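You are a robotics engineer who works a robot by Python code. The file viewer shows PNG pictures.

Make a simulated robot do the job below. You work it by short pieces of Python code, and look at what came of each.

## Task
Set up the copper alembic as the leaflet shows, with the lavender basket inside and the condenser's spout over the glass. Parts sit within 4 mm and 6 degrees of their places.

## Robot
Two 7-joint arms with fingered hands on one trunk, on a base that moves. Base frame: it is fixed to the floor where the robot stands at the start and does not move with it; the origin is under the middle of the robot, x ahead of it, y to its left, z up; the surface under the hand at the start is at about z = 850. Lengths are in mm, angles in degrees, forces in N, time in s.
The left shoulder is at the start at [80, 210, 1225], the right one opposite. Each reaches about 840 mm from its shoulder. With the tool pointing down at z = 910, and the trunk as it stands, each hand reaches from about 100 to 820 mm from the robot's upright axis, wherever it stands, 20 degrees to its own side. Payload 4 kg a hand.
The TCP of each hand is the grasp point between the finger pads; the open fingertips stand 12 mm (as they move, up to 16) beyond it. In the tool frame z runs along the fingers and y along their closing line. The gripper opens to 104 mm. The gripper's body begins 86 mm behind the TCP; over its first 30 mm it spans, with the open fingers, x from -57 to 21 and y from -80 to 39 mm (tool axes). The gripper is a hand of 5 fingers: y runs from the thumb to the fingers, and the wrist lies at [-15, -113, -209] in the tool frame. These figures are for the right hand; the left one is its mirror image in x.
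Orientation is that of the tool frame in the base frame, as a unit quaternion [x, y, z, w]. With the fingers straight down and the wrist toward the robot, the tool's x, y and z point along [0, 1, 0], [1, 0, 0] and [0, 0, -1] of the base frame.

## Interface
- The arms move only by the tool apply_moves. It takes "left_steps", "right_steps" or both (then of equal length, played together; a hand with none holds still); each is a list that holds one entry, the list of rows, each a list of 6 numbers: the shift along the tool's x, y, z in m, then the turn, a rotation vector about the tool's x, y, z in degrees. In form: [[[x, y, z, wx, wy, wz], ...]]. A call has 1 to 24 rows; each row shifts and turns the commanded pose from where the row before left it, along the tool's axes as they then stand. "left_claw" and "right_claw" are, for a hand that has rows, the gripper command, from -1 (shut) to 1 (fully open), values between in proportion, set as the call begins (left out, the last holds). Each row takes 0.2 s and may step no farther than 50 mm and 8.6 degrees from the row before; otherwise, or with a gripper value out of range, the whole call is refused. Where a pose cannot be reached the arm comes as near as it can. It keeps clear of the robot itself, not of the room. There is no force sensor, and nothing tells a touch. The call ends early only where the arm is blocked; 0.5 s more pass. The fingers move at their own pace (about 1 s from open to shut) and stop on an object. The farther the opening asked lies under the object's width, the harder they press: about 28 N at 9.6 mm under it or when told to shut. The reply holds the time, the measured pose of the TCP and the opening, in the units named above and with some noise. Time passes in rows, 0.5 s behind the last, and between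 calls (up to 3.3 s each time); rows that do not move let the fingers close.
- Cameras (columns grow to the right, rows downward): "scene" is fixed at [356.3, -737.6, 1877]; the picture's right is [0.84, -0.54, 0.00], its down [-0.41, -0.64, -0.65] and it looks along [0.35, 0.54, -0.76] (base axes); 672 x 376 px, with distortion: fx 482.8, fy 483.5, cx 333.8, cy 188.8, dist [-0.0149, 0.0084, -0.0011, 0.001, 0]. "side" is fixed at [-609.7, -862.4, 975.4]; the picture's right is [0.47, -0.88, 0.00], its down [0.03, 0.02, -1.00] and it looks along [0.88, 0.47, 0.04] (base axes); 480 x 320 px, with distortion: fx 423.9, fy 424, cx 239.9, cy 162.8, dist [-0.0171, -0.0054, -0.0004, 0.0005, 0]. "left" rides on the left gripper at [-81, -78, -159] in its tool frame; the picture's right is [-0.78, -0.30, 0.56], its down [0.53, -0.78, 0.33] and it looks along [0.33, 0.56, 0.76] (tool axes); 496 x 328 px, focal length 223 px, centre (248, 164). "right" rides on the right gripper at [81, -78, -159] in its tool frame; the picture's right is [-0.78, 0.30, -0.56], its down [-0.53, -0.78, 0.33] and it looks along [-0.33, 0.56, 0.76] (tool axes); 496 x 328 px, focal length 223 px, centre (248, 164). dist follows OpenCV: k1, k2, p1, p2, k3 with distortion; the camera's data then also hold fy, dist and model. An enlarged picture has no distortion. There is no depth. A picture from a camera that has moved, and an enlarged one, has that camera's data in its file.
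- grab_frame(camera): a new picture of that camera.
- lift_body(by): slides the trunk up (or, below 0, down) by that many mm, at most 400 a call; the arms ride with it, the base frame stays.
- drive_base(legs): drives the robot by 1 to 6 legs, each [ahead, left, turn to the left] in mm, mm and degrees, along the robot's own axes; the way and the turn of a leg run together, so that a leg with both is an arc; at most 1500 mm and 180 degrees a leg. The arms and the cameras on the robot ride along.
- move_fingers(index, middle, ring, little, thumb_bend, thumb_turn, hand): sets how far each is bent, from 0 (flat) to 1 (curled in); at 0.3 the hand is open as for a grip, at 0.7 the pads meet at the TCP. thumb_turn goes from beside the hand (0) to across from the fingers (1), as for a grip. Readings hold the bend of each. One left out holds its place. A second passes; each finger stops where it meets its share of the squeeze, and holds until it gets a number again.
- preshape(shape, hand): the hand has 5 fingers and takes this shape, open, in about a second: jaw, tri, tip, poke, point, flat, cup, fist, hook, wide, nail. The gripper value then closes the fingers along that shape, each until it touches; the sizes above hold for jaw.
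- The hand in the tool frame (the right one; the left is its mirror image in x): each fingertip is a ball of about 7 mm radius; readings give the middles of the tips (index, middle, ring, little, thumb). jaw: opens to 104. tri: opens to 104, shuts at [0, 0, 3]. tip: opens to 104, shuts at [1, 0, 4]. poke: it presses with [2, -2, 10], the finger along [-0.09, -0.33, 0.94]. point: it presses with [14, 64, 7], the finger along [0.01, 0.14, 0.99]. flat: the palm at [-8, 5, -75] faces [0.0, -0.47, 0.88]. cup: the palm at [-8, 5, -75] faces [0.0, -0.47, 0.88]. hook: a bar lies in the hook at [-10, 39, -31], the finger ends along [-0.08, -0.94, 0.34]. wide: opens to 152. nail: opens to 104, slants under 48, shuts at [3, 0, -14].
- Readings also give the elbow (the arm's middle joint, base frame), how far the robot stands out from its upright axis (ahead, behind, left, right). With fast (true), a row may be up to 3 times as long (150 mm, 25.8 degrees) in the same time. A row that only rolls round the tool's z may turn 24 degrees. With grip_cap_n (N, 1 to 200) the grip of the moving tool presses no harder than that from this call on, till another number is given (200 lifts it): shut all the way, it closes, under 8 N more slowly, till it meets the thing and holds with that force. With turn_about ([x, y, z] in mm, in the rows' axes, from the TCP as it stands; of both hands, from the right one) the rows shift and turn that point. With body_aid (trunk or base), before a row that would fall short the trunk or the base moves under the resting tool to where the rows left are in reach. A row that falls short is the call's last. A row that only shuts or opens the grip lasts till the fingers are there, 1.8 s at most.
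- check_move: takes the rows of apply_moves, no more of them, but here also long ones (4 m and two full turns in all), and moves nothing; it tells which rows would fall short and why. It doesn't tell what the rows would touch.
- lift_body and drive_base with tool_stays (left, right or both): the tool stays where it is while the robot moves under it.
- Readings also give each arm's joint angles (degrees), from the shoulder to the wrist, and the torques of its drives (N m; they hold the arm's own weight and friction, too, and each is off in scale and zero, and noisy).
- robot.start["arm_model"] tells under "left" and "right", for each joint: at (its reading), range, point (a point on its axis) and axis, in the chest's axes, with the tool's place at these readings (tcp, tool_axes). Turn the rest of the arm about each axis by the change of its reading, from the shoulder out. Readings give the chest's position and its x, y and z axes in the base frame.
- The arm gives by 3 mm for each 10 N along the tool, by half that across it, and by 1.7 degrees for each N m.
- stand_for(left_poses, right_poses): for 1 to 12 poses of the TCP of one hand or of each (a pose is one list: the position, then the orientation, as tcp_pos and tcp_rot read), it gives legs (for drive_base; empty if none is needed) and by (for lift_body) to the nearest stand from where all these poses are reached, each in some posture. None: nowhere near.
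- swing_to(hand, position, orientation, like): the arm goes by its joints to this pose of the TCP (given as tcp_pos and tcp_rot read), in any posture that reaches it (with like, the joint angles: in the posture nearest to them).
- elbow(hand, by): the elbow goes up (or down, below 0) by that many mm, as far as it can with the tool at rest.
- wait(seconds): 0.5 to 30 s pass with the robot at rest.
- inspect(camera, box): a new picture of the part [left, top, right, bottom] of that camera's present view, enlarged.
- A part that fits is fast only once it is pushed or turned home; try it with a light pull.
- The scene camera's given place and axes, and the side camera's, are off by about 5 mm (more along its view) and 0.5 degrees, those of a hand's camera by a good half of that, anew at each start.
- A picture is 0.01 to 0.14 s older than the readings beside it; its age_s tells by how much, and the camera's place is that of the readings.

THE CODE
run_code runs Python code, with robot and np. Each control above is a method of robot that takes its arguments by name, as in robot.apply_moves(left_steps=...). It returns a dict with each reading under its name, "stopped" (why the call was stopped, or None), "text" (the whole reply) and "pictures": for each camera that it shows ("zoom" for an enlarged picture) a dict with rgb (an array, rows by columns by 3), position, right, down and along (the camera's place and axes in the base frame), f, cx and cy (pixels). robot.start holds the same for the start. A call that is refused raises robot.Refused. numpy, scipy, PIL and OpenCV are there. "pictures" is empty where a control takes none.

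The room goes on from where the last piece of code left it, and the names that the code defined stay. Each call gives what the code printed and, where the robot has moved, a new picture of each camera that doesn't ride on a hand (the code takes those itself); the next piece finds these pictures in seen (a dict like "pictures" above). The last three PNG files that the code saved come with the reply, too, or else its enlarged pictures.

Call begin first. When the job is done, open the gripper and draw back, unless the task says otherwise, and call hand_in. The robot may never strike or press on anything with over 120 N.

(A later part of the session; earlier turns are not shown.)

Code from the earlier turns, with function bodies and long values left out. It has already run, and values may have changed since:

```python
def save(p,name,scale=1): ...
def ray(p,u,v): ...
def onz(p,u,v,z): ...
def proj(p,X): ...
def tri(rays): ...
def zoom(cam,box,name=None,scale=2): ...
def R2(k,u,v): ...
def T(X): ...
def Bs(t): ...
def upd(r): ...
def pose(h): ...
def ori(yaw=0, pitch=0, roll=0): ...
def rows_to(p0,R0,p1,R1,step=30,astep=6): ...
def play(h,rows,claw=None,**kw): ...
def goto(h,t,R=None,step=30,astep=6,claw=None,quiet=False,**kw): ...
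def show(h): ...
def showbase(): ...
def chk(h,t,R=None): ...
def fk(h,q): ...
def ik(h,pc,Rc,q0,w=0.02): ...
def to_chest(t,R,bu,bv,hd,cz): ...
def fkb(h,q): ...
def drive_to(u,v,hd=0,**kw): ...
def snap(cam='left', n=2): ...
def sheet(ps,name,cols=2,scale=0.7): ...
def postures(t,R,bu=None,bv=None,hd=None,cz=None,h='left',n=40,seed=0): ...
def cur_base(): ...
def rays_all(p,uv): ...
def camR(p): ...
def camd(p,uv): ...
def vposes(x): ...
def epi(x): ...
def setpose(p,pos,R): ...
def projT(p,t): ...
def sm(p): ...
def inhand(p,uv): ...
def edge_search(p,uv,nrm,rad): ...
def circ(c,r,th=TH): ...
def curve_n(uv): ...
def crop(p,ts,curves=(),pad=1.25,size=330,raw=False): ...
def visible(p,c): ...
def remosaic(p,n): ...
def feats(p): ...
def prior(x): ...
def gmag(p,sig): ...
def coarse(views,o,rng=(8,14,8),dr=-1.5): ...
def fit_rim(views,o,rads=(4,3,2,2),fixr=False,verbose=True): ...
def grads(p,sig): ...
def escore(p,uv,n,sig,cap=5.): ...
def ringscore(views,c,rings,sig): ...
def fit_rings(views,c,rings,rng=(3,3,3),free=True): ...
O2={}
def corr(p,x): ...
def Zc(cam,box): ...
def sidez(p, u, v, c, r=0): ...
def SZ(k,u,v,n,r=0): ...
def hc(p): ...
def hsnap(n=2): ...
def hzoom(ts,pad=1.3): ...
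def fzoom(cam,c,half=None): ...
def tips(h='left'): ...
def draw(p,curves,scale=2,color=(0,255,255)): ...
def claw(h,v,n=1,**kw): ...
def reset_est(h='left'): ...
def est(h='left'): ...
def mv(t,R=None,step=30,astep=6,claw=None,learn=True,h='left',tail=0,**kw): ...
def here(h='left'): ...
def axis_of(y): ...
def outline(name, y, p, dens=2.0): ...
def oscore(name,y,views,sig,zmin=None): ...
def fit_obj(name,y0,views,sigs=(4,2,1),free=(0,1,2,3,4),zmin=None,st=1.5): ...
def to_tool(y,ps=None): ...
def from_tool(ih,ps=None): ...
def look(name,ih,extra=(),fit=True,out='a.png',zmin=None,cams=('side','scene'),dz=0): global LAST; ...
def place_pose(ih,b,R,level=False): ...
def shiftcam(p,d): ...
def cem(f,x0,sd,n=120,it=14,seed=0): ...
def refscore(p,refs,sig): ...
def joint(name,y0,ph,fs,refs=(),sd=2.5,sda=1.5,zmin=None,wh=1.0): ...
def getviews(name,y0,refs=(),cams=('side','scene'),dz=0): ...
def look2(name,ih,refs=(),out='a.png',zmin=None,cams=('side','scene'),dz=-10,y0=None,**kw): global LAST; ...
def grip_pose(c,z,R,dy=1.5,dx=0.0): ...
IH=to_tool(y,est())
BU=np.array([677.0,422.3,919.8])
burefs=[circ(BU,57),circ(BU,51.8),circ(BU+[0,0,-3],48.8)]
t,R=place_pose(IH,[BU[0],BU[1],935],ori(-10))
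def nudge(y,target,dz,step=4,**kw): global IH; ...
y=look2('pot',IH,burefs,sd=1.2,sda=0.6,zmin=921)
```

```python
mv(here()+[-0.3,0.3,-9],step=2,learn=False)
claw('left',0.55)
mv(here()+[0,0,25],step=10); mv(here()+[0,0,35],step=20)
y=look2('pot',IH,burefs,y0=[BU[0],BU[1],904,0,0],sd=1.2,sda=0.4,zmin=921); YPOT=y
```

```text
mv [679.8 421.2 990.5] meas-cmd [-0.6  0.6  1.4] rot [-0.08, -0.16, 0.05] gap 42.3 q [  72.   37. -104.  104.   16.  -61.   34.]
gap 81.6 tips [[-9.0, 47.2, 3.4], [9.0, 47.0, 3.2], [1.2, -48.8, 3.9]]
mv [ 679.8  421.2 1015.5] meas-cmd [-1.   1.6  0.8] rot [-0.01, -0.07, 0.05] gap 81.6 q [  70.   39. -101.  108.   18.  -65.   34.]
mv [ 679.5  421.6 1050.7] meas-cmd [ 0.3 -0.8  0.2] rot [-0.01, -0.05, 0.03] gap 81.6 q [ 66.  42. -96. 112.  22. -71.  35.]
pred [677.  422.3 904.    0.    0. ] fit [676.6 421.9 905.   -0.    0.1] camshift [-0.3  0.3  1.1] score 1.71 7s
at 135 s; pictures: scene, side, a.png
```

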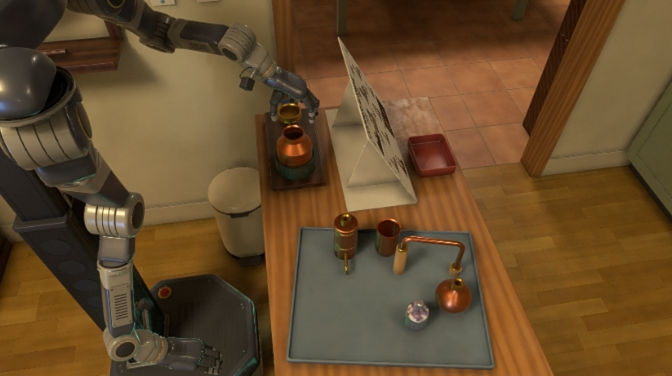

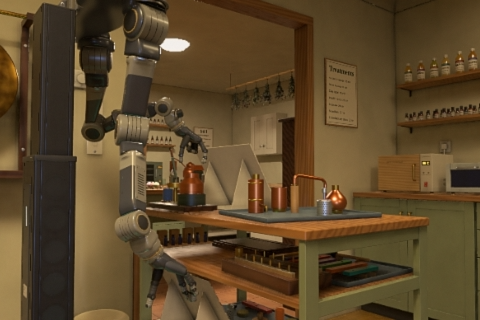

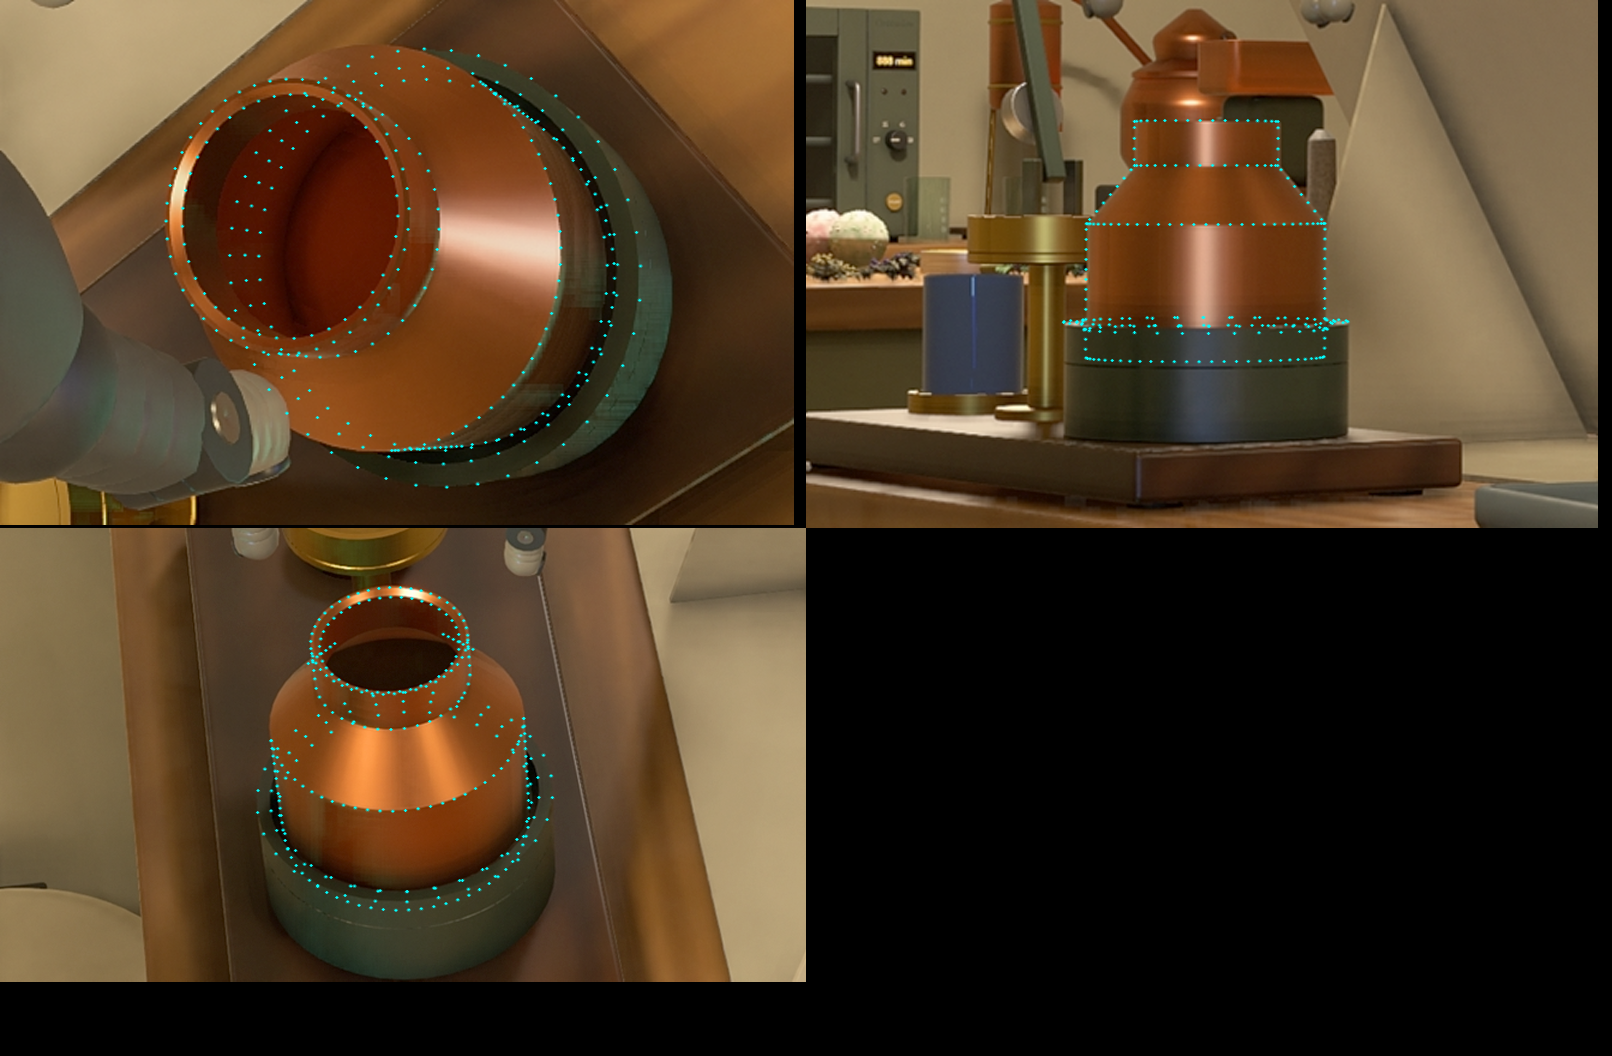

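```python
mv([672,400,1100],ori(-10))
drive_to(232,-70,0); reset_est(); show('left')
Cc=O2['col'][0]; R=ori(10); t=grip_pose(Cc,934,R,dy=2.5)
chk('left',t,R)
mv(t+[0,0,140],R,claw=0.45); mv(t+[0,0,45],R,step=20)
y=look2('col',None,y0=[Cc[0],Cc[1],857,0,0],sd=1,sda=0.3,dz=25); print(tips()); show('left')
```

```text
mv [ 672  400 1100] meas-cmd [0.9 0.6 0.8] rot [-0.07, -0.09, -0.11] gap 81.6 q [ 58.  45. -87. 117.  25. -82.  38.]
base [229.6 -65.3] -0.29999999999999716 chest z 1405.7 out [526.0, 270.0, 471.0, 335.0]
left T [ 683.5   70.2 1099.7] yaw/tiltV/tiltU [-10.2   0.    0. ] gap 81.6 q [ 57.6  44.6 -87.3 117.   25.2 -81.4  38. ] elbow [ 412.4  329.6 1191.9]
every row is in reach
left fingertips at the last pose, as now bent (base frame): [[884.0, -271.0, 931.0], [888.0, -254.0, 931.0], [840.0, -225.0, 991.0], [841.0, -214.0, 997.0], [793.0, -238.0, 932.0]]
mv [ 867.6  113.  1074. ] meas-cmd [ 1.9  1.8 -0.2] rot [-0.11, -0.2, -0.03] gap 73.9 q [ 32.  56. -69.  74.  25. -71.  46.]
mv [867.6 113.  979. ] meas-cmd [3.1 1.7 0.1] rot [-0.26, 0.01, 0.04] gap 73.9 q [ 30.  49. -72.  63.  19. -58.  48.]
pred [865.1 112.6 857.    0.    0. ] fit [864.6 112.5 857.    0.1  -0. ] camshift [-1.1  0.1 -1. ] score 1.79 4s
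[[ 916.5  115.5  974.8]
 [ 913.7  131.7  975.4]
 [ 859.9  138.9 1034.9]
 [ 856.3  148.8 1041.4]
 [ 825.6  106.1  976.2]]
left T [870.7 114.7 979.1] yaw/tiltV/tiltU [10.   0.1 -0.3] gap 73.9 q [ 29.7  48.9 -71.8  63.   19.1 -57.5  48.2] elbow [ 498.2  267.1 1202.8]
at 144 s; pictures: scene, side, a.png
```

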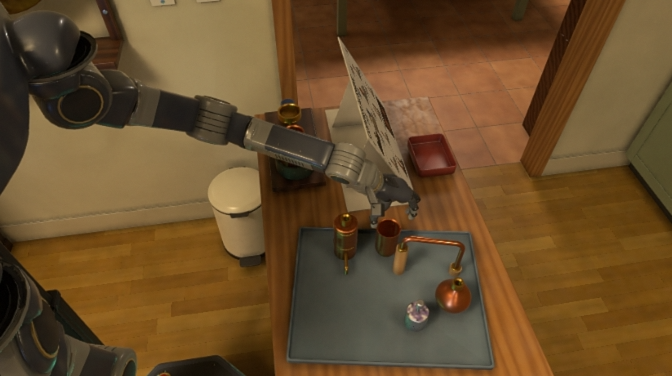

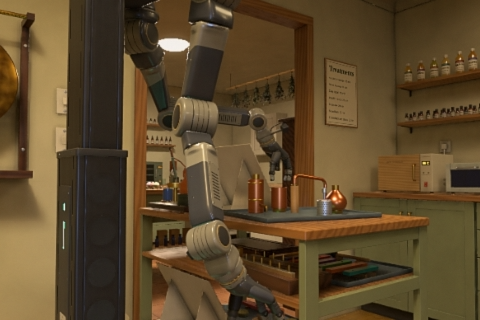

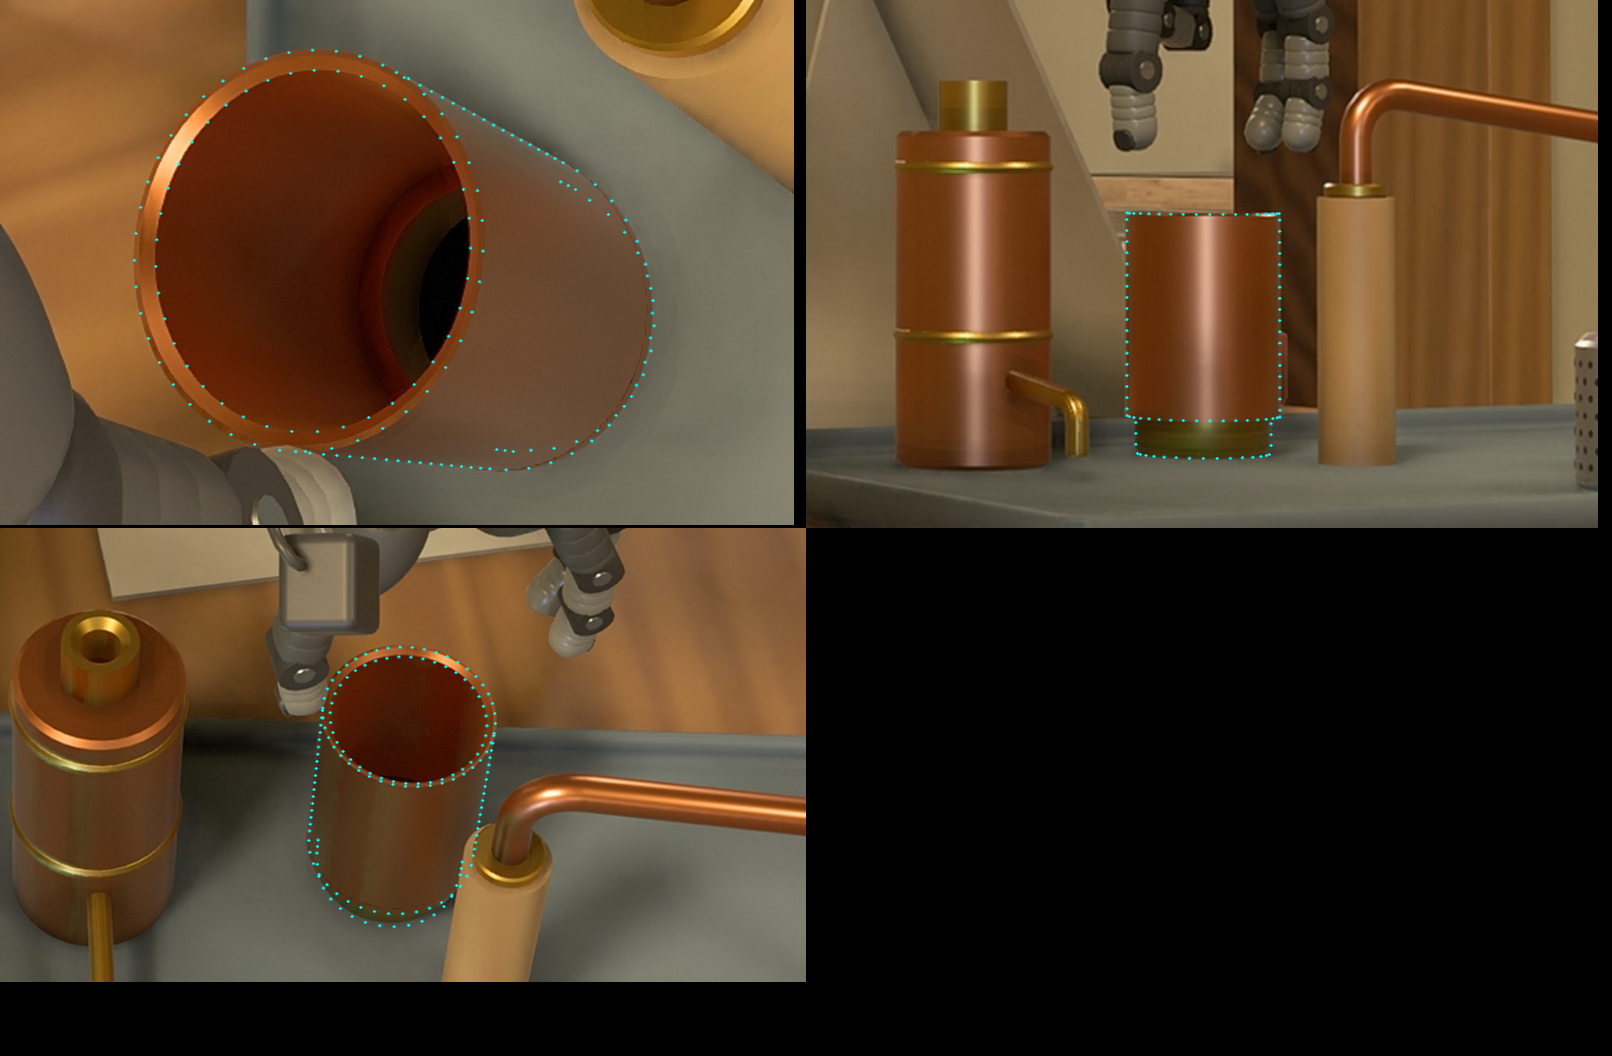

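```python
R=ori(10); t=grip_pose([864.7,112.5],934,R,dy=2.0)
mv(t+[-1,-0.5,35],R,claw=0.55,step=8); mv(t+[0,0,18],R,step=8); mv(t,R,step=6)
claw('left',-1,grip_cap_n=15); claw('left',-1,n=2)
IH=to_tool([864.7,112.5,857,0,0],est())
mv(here()+[0,0,14],step=4)
y=look2('col',IH,dz=10)
```

```text
mv [865.7 112.3 969. ] meas-cmd [0.8 1.2 0.9] rot [-0.26, 0.01, 0.04] gap 78.1 q [ 30.  48. -74.  63.  19. -56.  50.]
mv [866.7 112.8 952. ] meas-cmd [ 1.6 -1.6  0. ] rot [-0.26, 0.01, 0.04] gap 78.1 q [ 29.  48. -74.  59.  18. -53.  50.]
mv [866.7 112.8 934. ] meas-cmd [ 0.8 -0.2  0.6] rot [-0.26, 0.01, 0.04] gap 78.1 q [ 28.  46. -73.  57.  17. -51.  50.]
gap 50.7 tips [[-9.3, 29.0, 4.2], [9.0, 30.5, 3.5], [0.0, -37.6, 2.7]]
gap 48.6 tips [[-8.4, 28.0, 3.9], [7.6, 29.5, 3.5], [0.0, -37.6, 2.7]]
mv [866.9 112.8 948.1] meas-cmd [ 0.1 -0.4  0.6] rot [-0.09, -0.05, 0.03] gap 47.9 q [ 29.  47. -73.  60.  17. -53.  50.]
pred [864.7 112.4 871.1  -0.    0. ] fit [863.8 110.8 868.5  -0.4   0.7] camshift [-0.3 -1.2 -0.9] score 1.50 4s
at 150 s; pictures: scene, side, a.png
```

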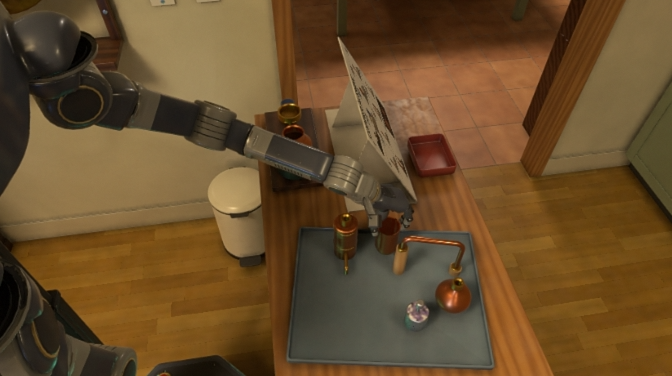

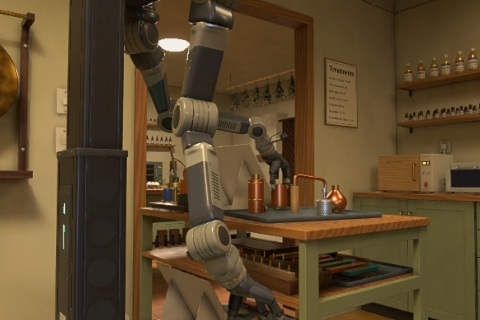

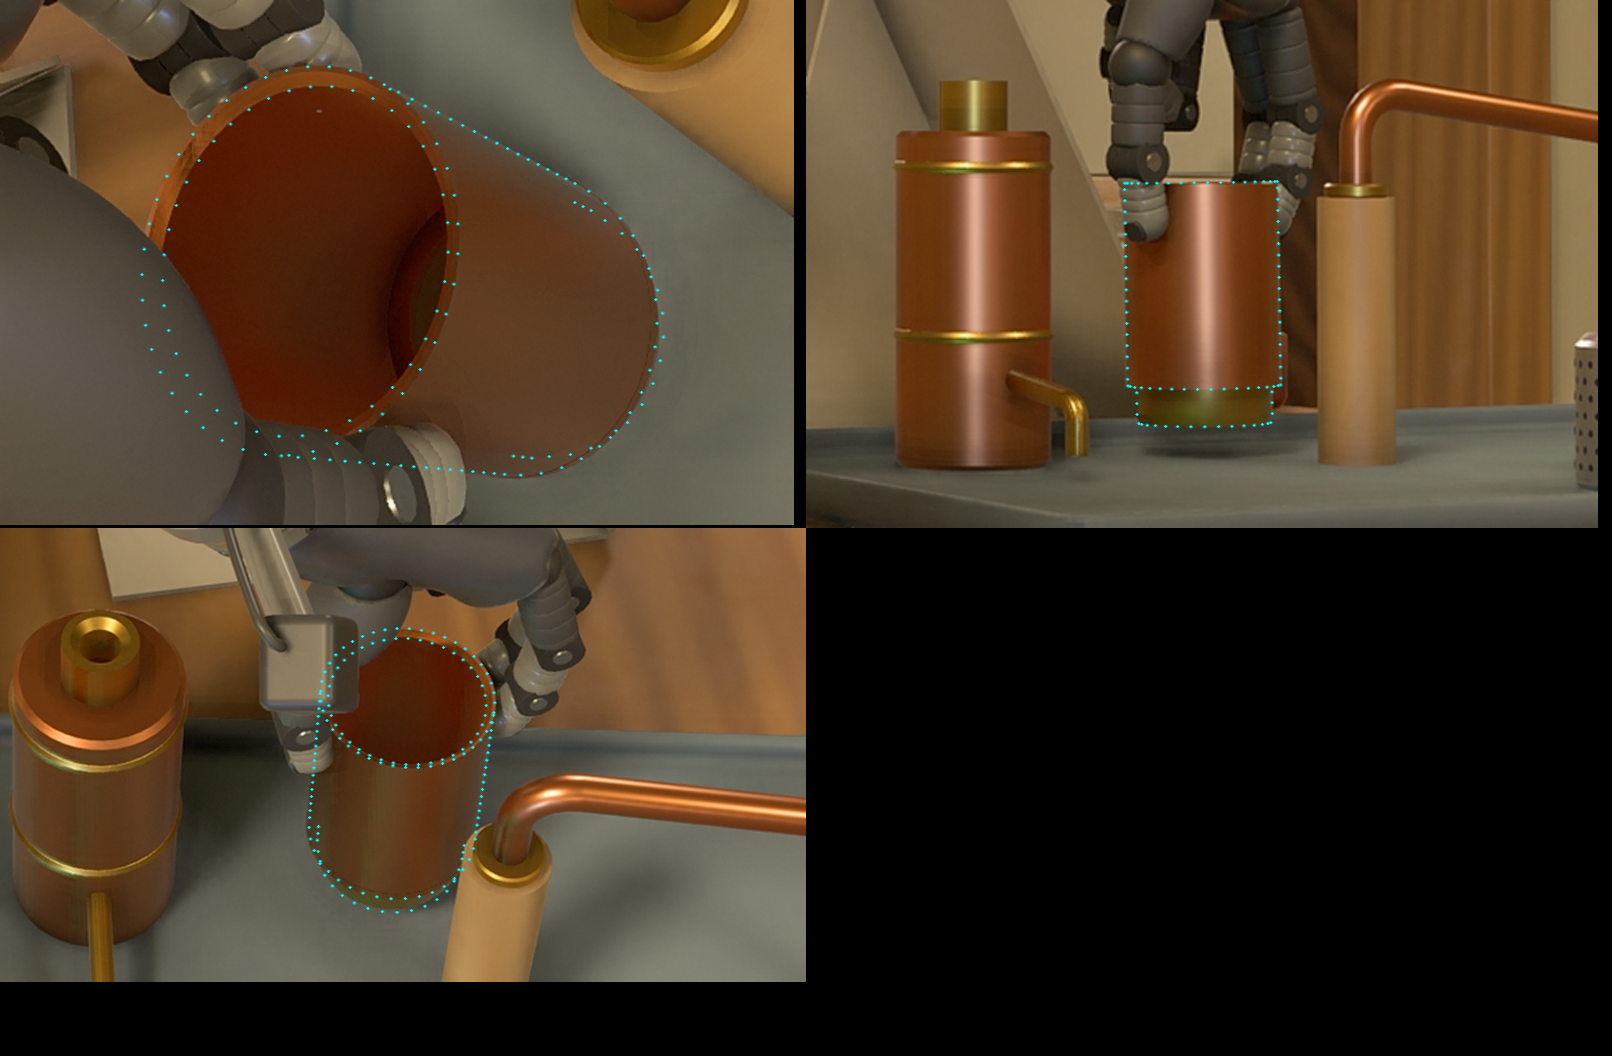

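```python
IH=to_tool(y,est())
mv(here()+[0,0,60],step=15); mv([860,110,1125],step=25); mv([670,50,1130],ori(-10),step=25)
drive_to(221,275,0); reset_est(); show('left')
PT=np.array([676.6,421.9,1000.4]); potrefs=[circ(PT,28.9),circ(PT+[0,0,-2],25.8),circ(PT+[0,0,-41.1],47.8)]
t,R=place_pose(IH,[PT[0],PT[1],1045],ori(-10)); mv(t,R,step=15)
t,R=place_pose(IH,[PT[0],PT[1],1015],ori(-10)); mv(t,R,step=10)
y=look2('col',IH,potrefs)
```

```text
mv [ 866.9  112.7 1008.3] meas-cmd [-1.3  0.1  0.7] rot [-0.07, -0.04, 0.02] gap 47.7 q [ 31.  50. -72.  68.  20. -62.  48.]
mv [ 860  110 1125] meas-cmd [-0.3 -1.1 -1.9] rot [-0.05, -0.03, 0.02] gap 47.6 q [ 32.  60. -67.  80.  28. -78.  47.]
mv [ 670   50 1130] meas-cmd [ 0.2  0.6 -0.5] rot [0.3, 0.2, -0.21] gap 47.7 q [ 50.  48. -83. 121.  27. -90.  44.]
base [225.  269.7] -0.5999999999999979 chest z 1405.4 out [503.0, 270.0, 467.0, 333.0]
left T [ 662.8  388.5 1132.2] yaw/tiltV/tiltU [-10.1   0.2   0.1] gap 46.5 q [ 50.2  47.5 -82.6 120.9  26.6 -89.8  43.6] elbow [ 434.6  659.7 1203.3]
mv [ 680.1  422.5 1124.8] meas-cmd [-0.1 -1.4 -2.5] rot [0.14, 0.18, -0.21] gap 46.5 q [ 57.  47. -82. 118.  30. -85.  36.]
mv [ 680.1  422.5 1094.8] meas-cmd [0.3 0.1 0.5] rot [0.13, -0.39, -0.11] gap 46.9 q [ 61.  44. -88. 116.  25. -79.  35.]
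pred [ 676.9  422.  1015.2   -0.3    0.7] fit [ 678.6  424.  1016.3   -0.1    0.2] camshift [-0.4  1.2  0.5] score 1.91 6s
at 159 s; pictures: scene, side, a.png
```

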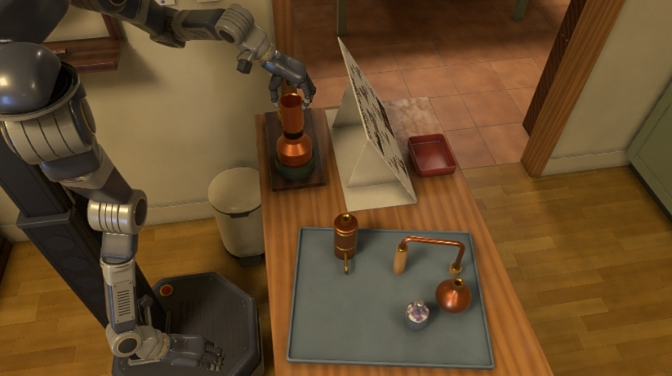

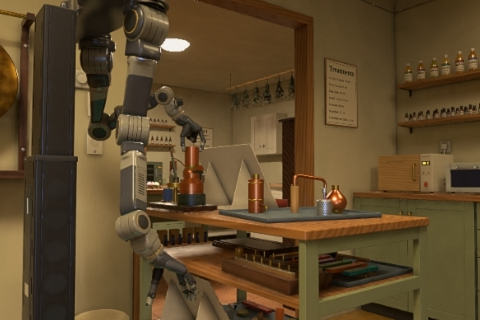

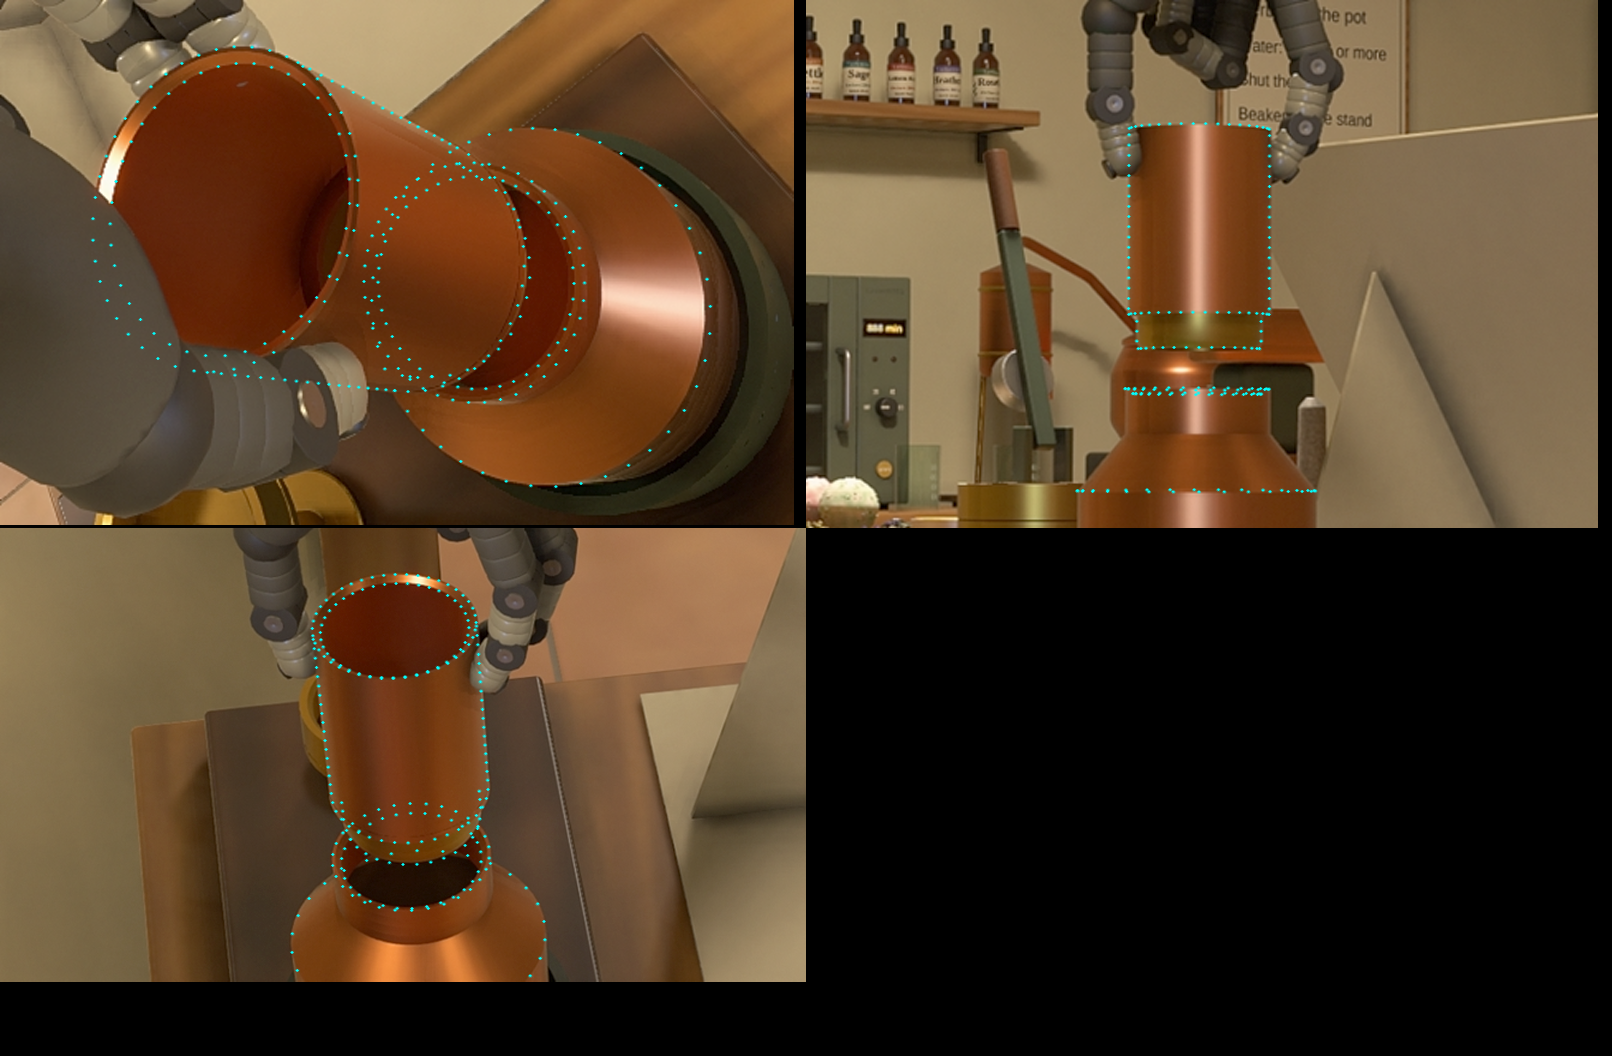

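```python
nudge(y,PT,-12.5)
y=look2('col',IH,potrefs,sd=1.2,sda=0.6)
if np.hypot(*(y[:2]-PT[:2]))>0.9:
    nudge(y,PT,-0.5); y=look2('col',IH,potrefs,sd=1.0,sda=0.5)
```

```text
mv [ 678.2  420.4 1082.5] meas-cmd [ 0.3 -0.4 -1.1] rot [0.09, -0.26, -0.07] gap 46.9 q [ 63.  42. -91. 116.  23. -78.  35.]
pred [ 676.8  421.8 1003.5   -0.2    0.2] fit [ 676.1  421.  1004.2    0.     0.4] camshift [0.7 2.1 1.5] score 1.91 6s
mv [ 678.8  421.3 1081.7] meas-cmd [ 0.7 -0.2  0.5] rot [-0.03, -0.13, -0.05] gap 46.9 q [ 63.  43. -91. 116.  24. -77.  35.]
pred [ 676.8  421.8 1003.8   -0.     0.4] fit [ 676.9  423.5 1003.     0.1   -0.2] camshift [0.1 1.  0. ] score 1.94 6s
at 161 s; pictures: scene, side, a.png
```

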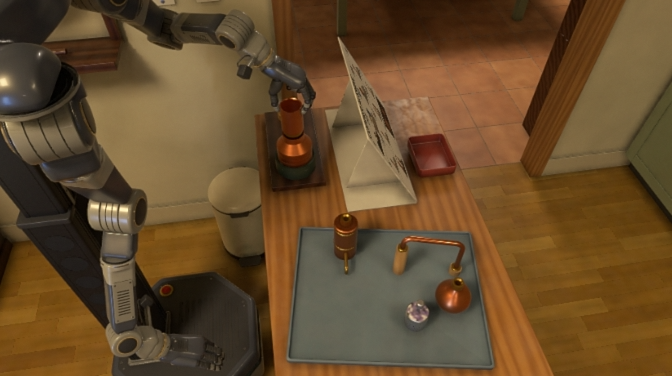

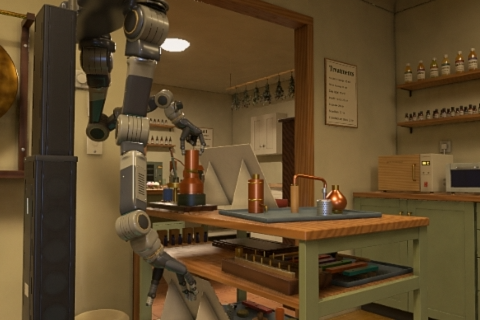

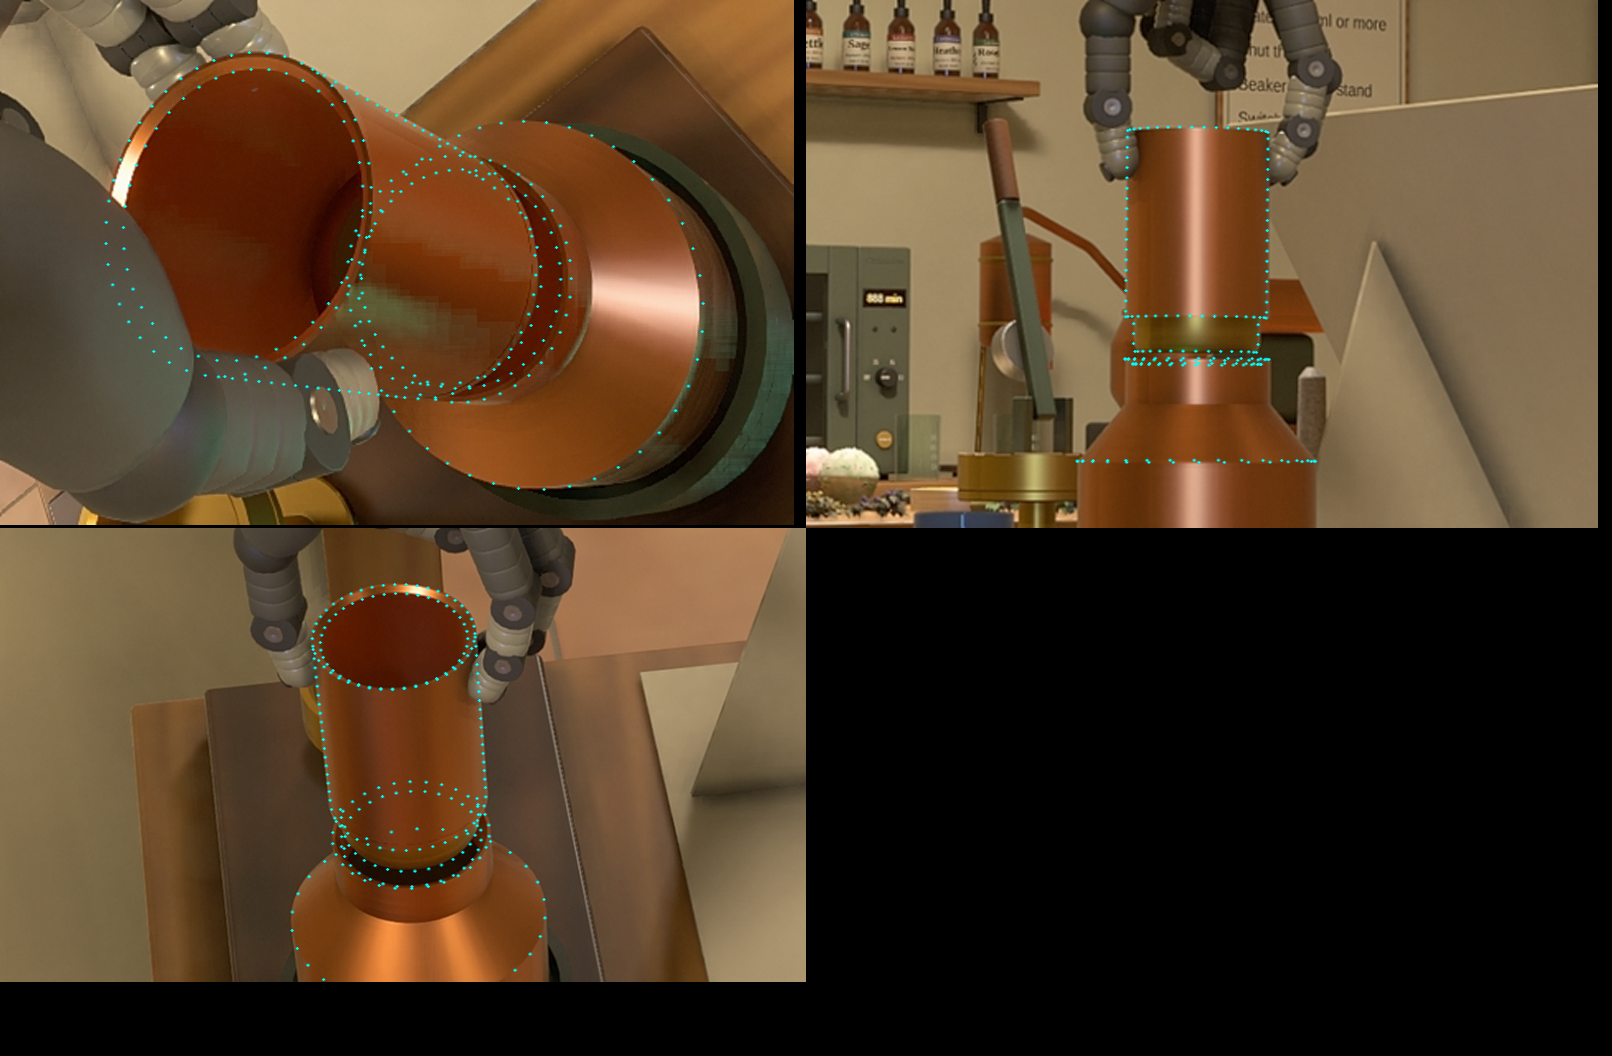

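```python
IH=to_tool(y,est())
mv(here()+[-0.2,-0.9,-1],step=2); mv(here()+[0,0,-9],step=2,learn=False)
y=look2('col',IH,potrefs,sd=1.2,sda=0.6,zmin=1001.5)
```

```text
mv [ 678.8  420.3 1080.8] meas-cmd [0.8 0.  0.1] rot [-0.02, -0.09, -0.14] gap 46.9 q [ 63.  42. -91. 116.  23. -77.  35.]
mv [ 679.   420.3 1071.8] meas-cmd [-0.6 -0.7 -0.9] rot [0.08, -0.14, -0.0] gap 46.9 q [ 64.  42. -93. 115.  22. -76.  35.]
pred [677.  422.6 993.1   0.1  -0.2] fit [676.7 420.7 995.   -0.1   0.1] camshift [0.3 1.9 1.2] score 1.74 6s
at 163 s; pictures: scene, side, a.png
```

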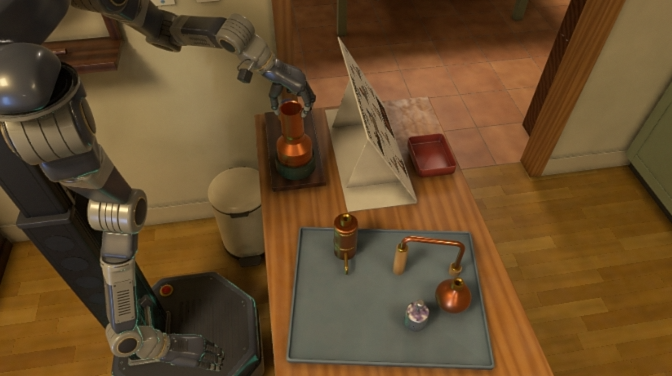

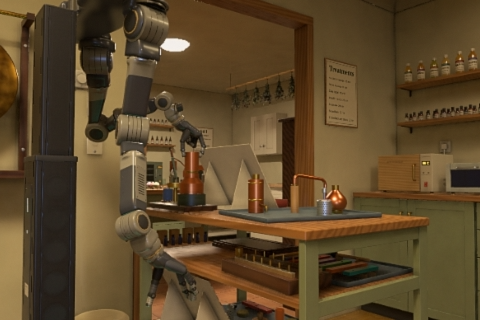

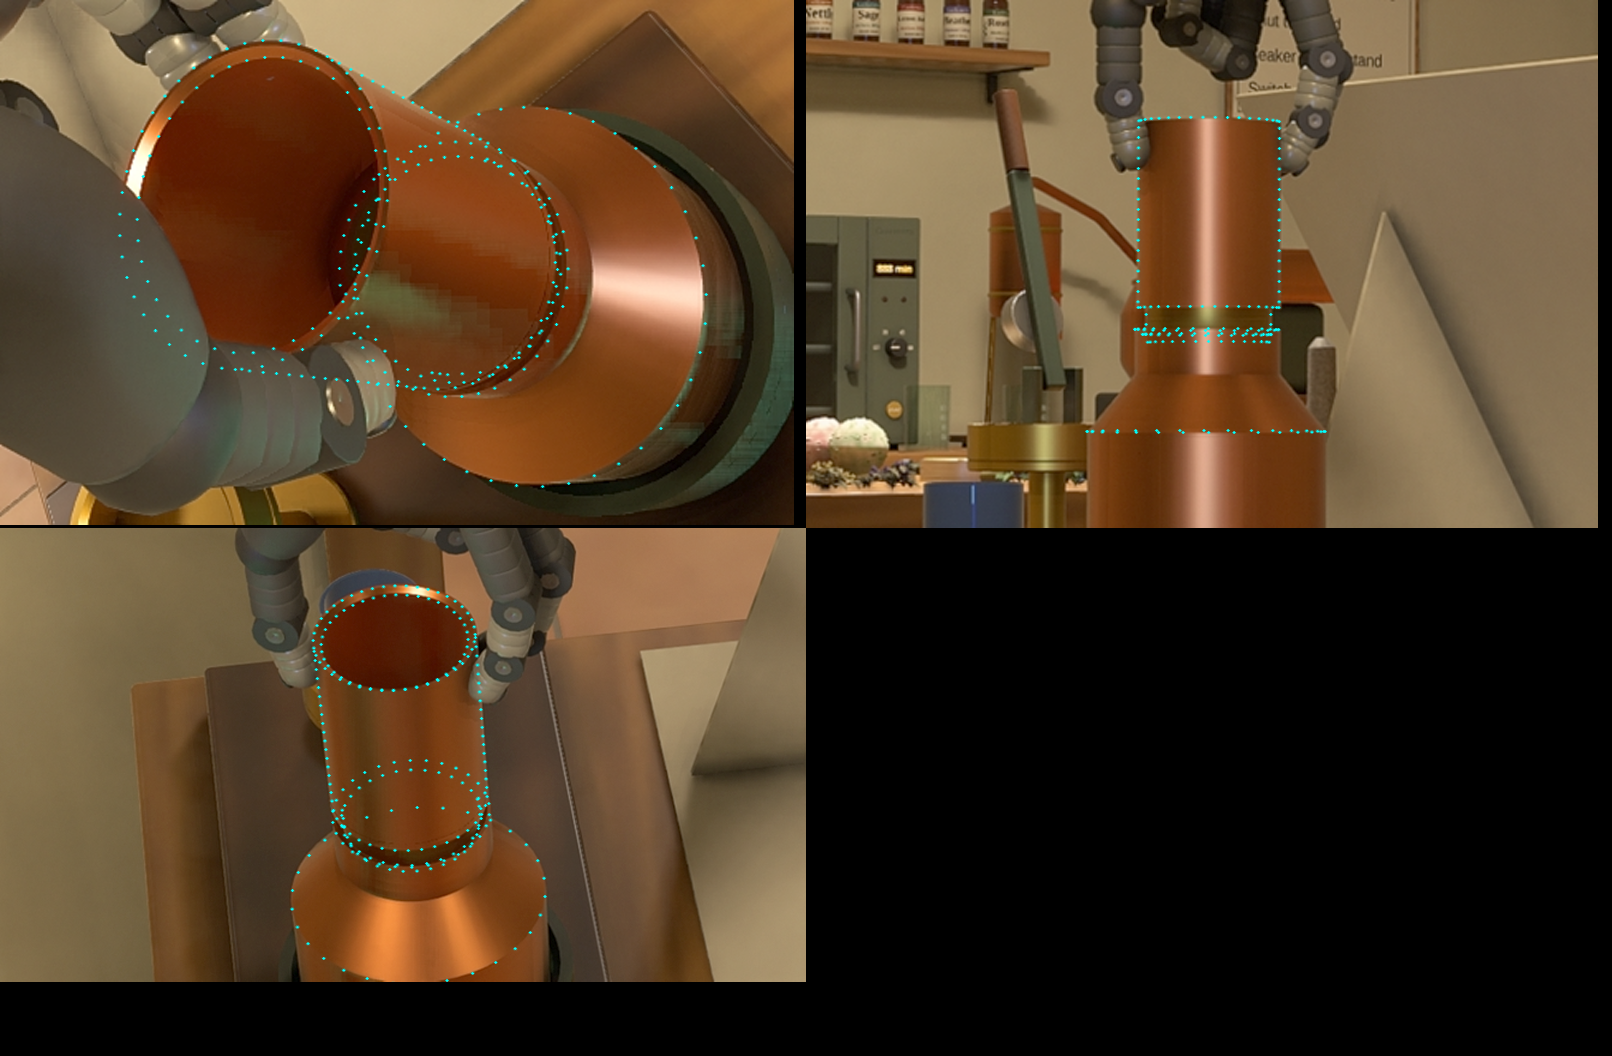

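```python
mv(here()+[0,0.6,-9.5],step=2,learn=False)
y=look2('col',IH,potrefs,y0=[PT[0],PT[1],986.5,0,0],sd=1.2,sda=0.6,zmin=1001.5,out='b.png')
if y[2]<988.5:
    claw('left',0.55); mv(here()+[0,0,25],step=10); mv(here()+[0,0,30],step=20)
    y=look2('col',IH,potrefs,y0=[PT[0],PT[1],986.4,0,0],sd=1.0,sda=0.4,zmin=1001.5); YCOL=y
```

```text
mv [ 679.   420.9 1062.3] meas-cmd [ 0.  -1.3  1.8] rot [0.01, -0.23, -0.0] gap 46.9 q [ 65.  41. -94. 114.  21. -74.  35.]
pred [676.6 421.9 986.5   0.    0. ] fit [677.9 421.5 986.   -0.5   0.1] camshift [0.4 0.7 0.9] score 1.42 5s
gap 81.1 tips [[-8.9, 47.2, 4.8], [8.0, 47.2, 4.7], [-0.2, -47.9, 2.6]]
mv [ 679.   420.9 1087.3] meas-cmd [-1.2 -1.5  0.1] rot [-0.01, -0.07, -0.0] gap 81.1 q [ 62.  42. -90. 116.  24. -78.  35.]
mv [ 678.7  420.6 1117.4] meas-cmd [ 1.4  0.4 -0.4] rot [-0.01, -0.05, -0.0] gap 81.1 q [ 58.  46. -84. 118.  28. -83.  36.]
pred [676.6 421.9 986.4   0.    0. ] fit [676.7 420.6 987.4  -0.1  -0. ] camshift [-0.3  1.  -0. ] score 1.55 6s
at 167 s; pictures: scene, side, b.png, a.png
```

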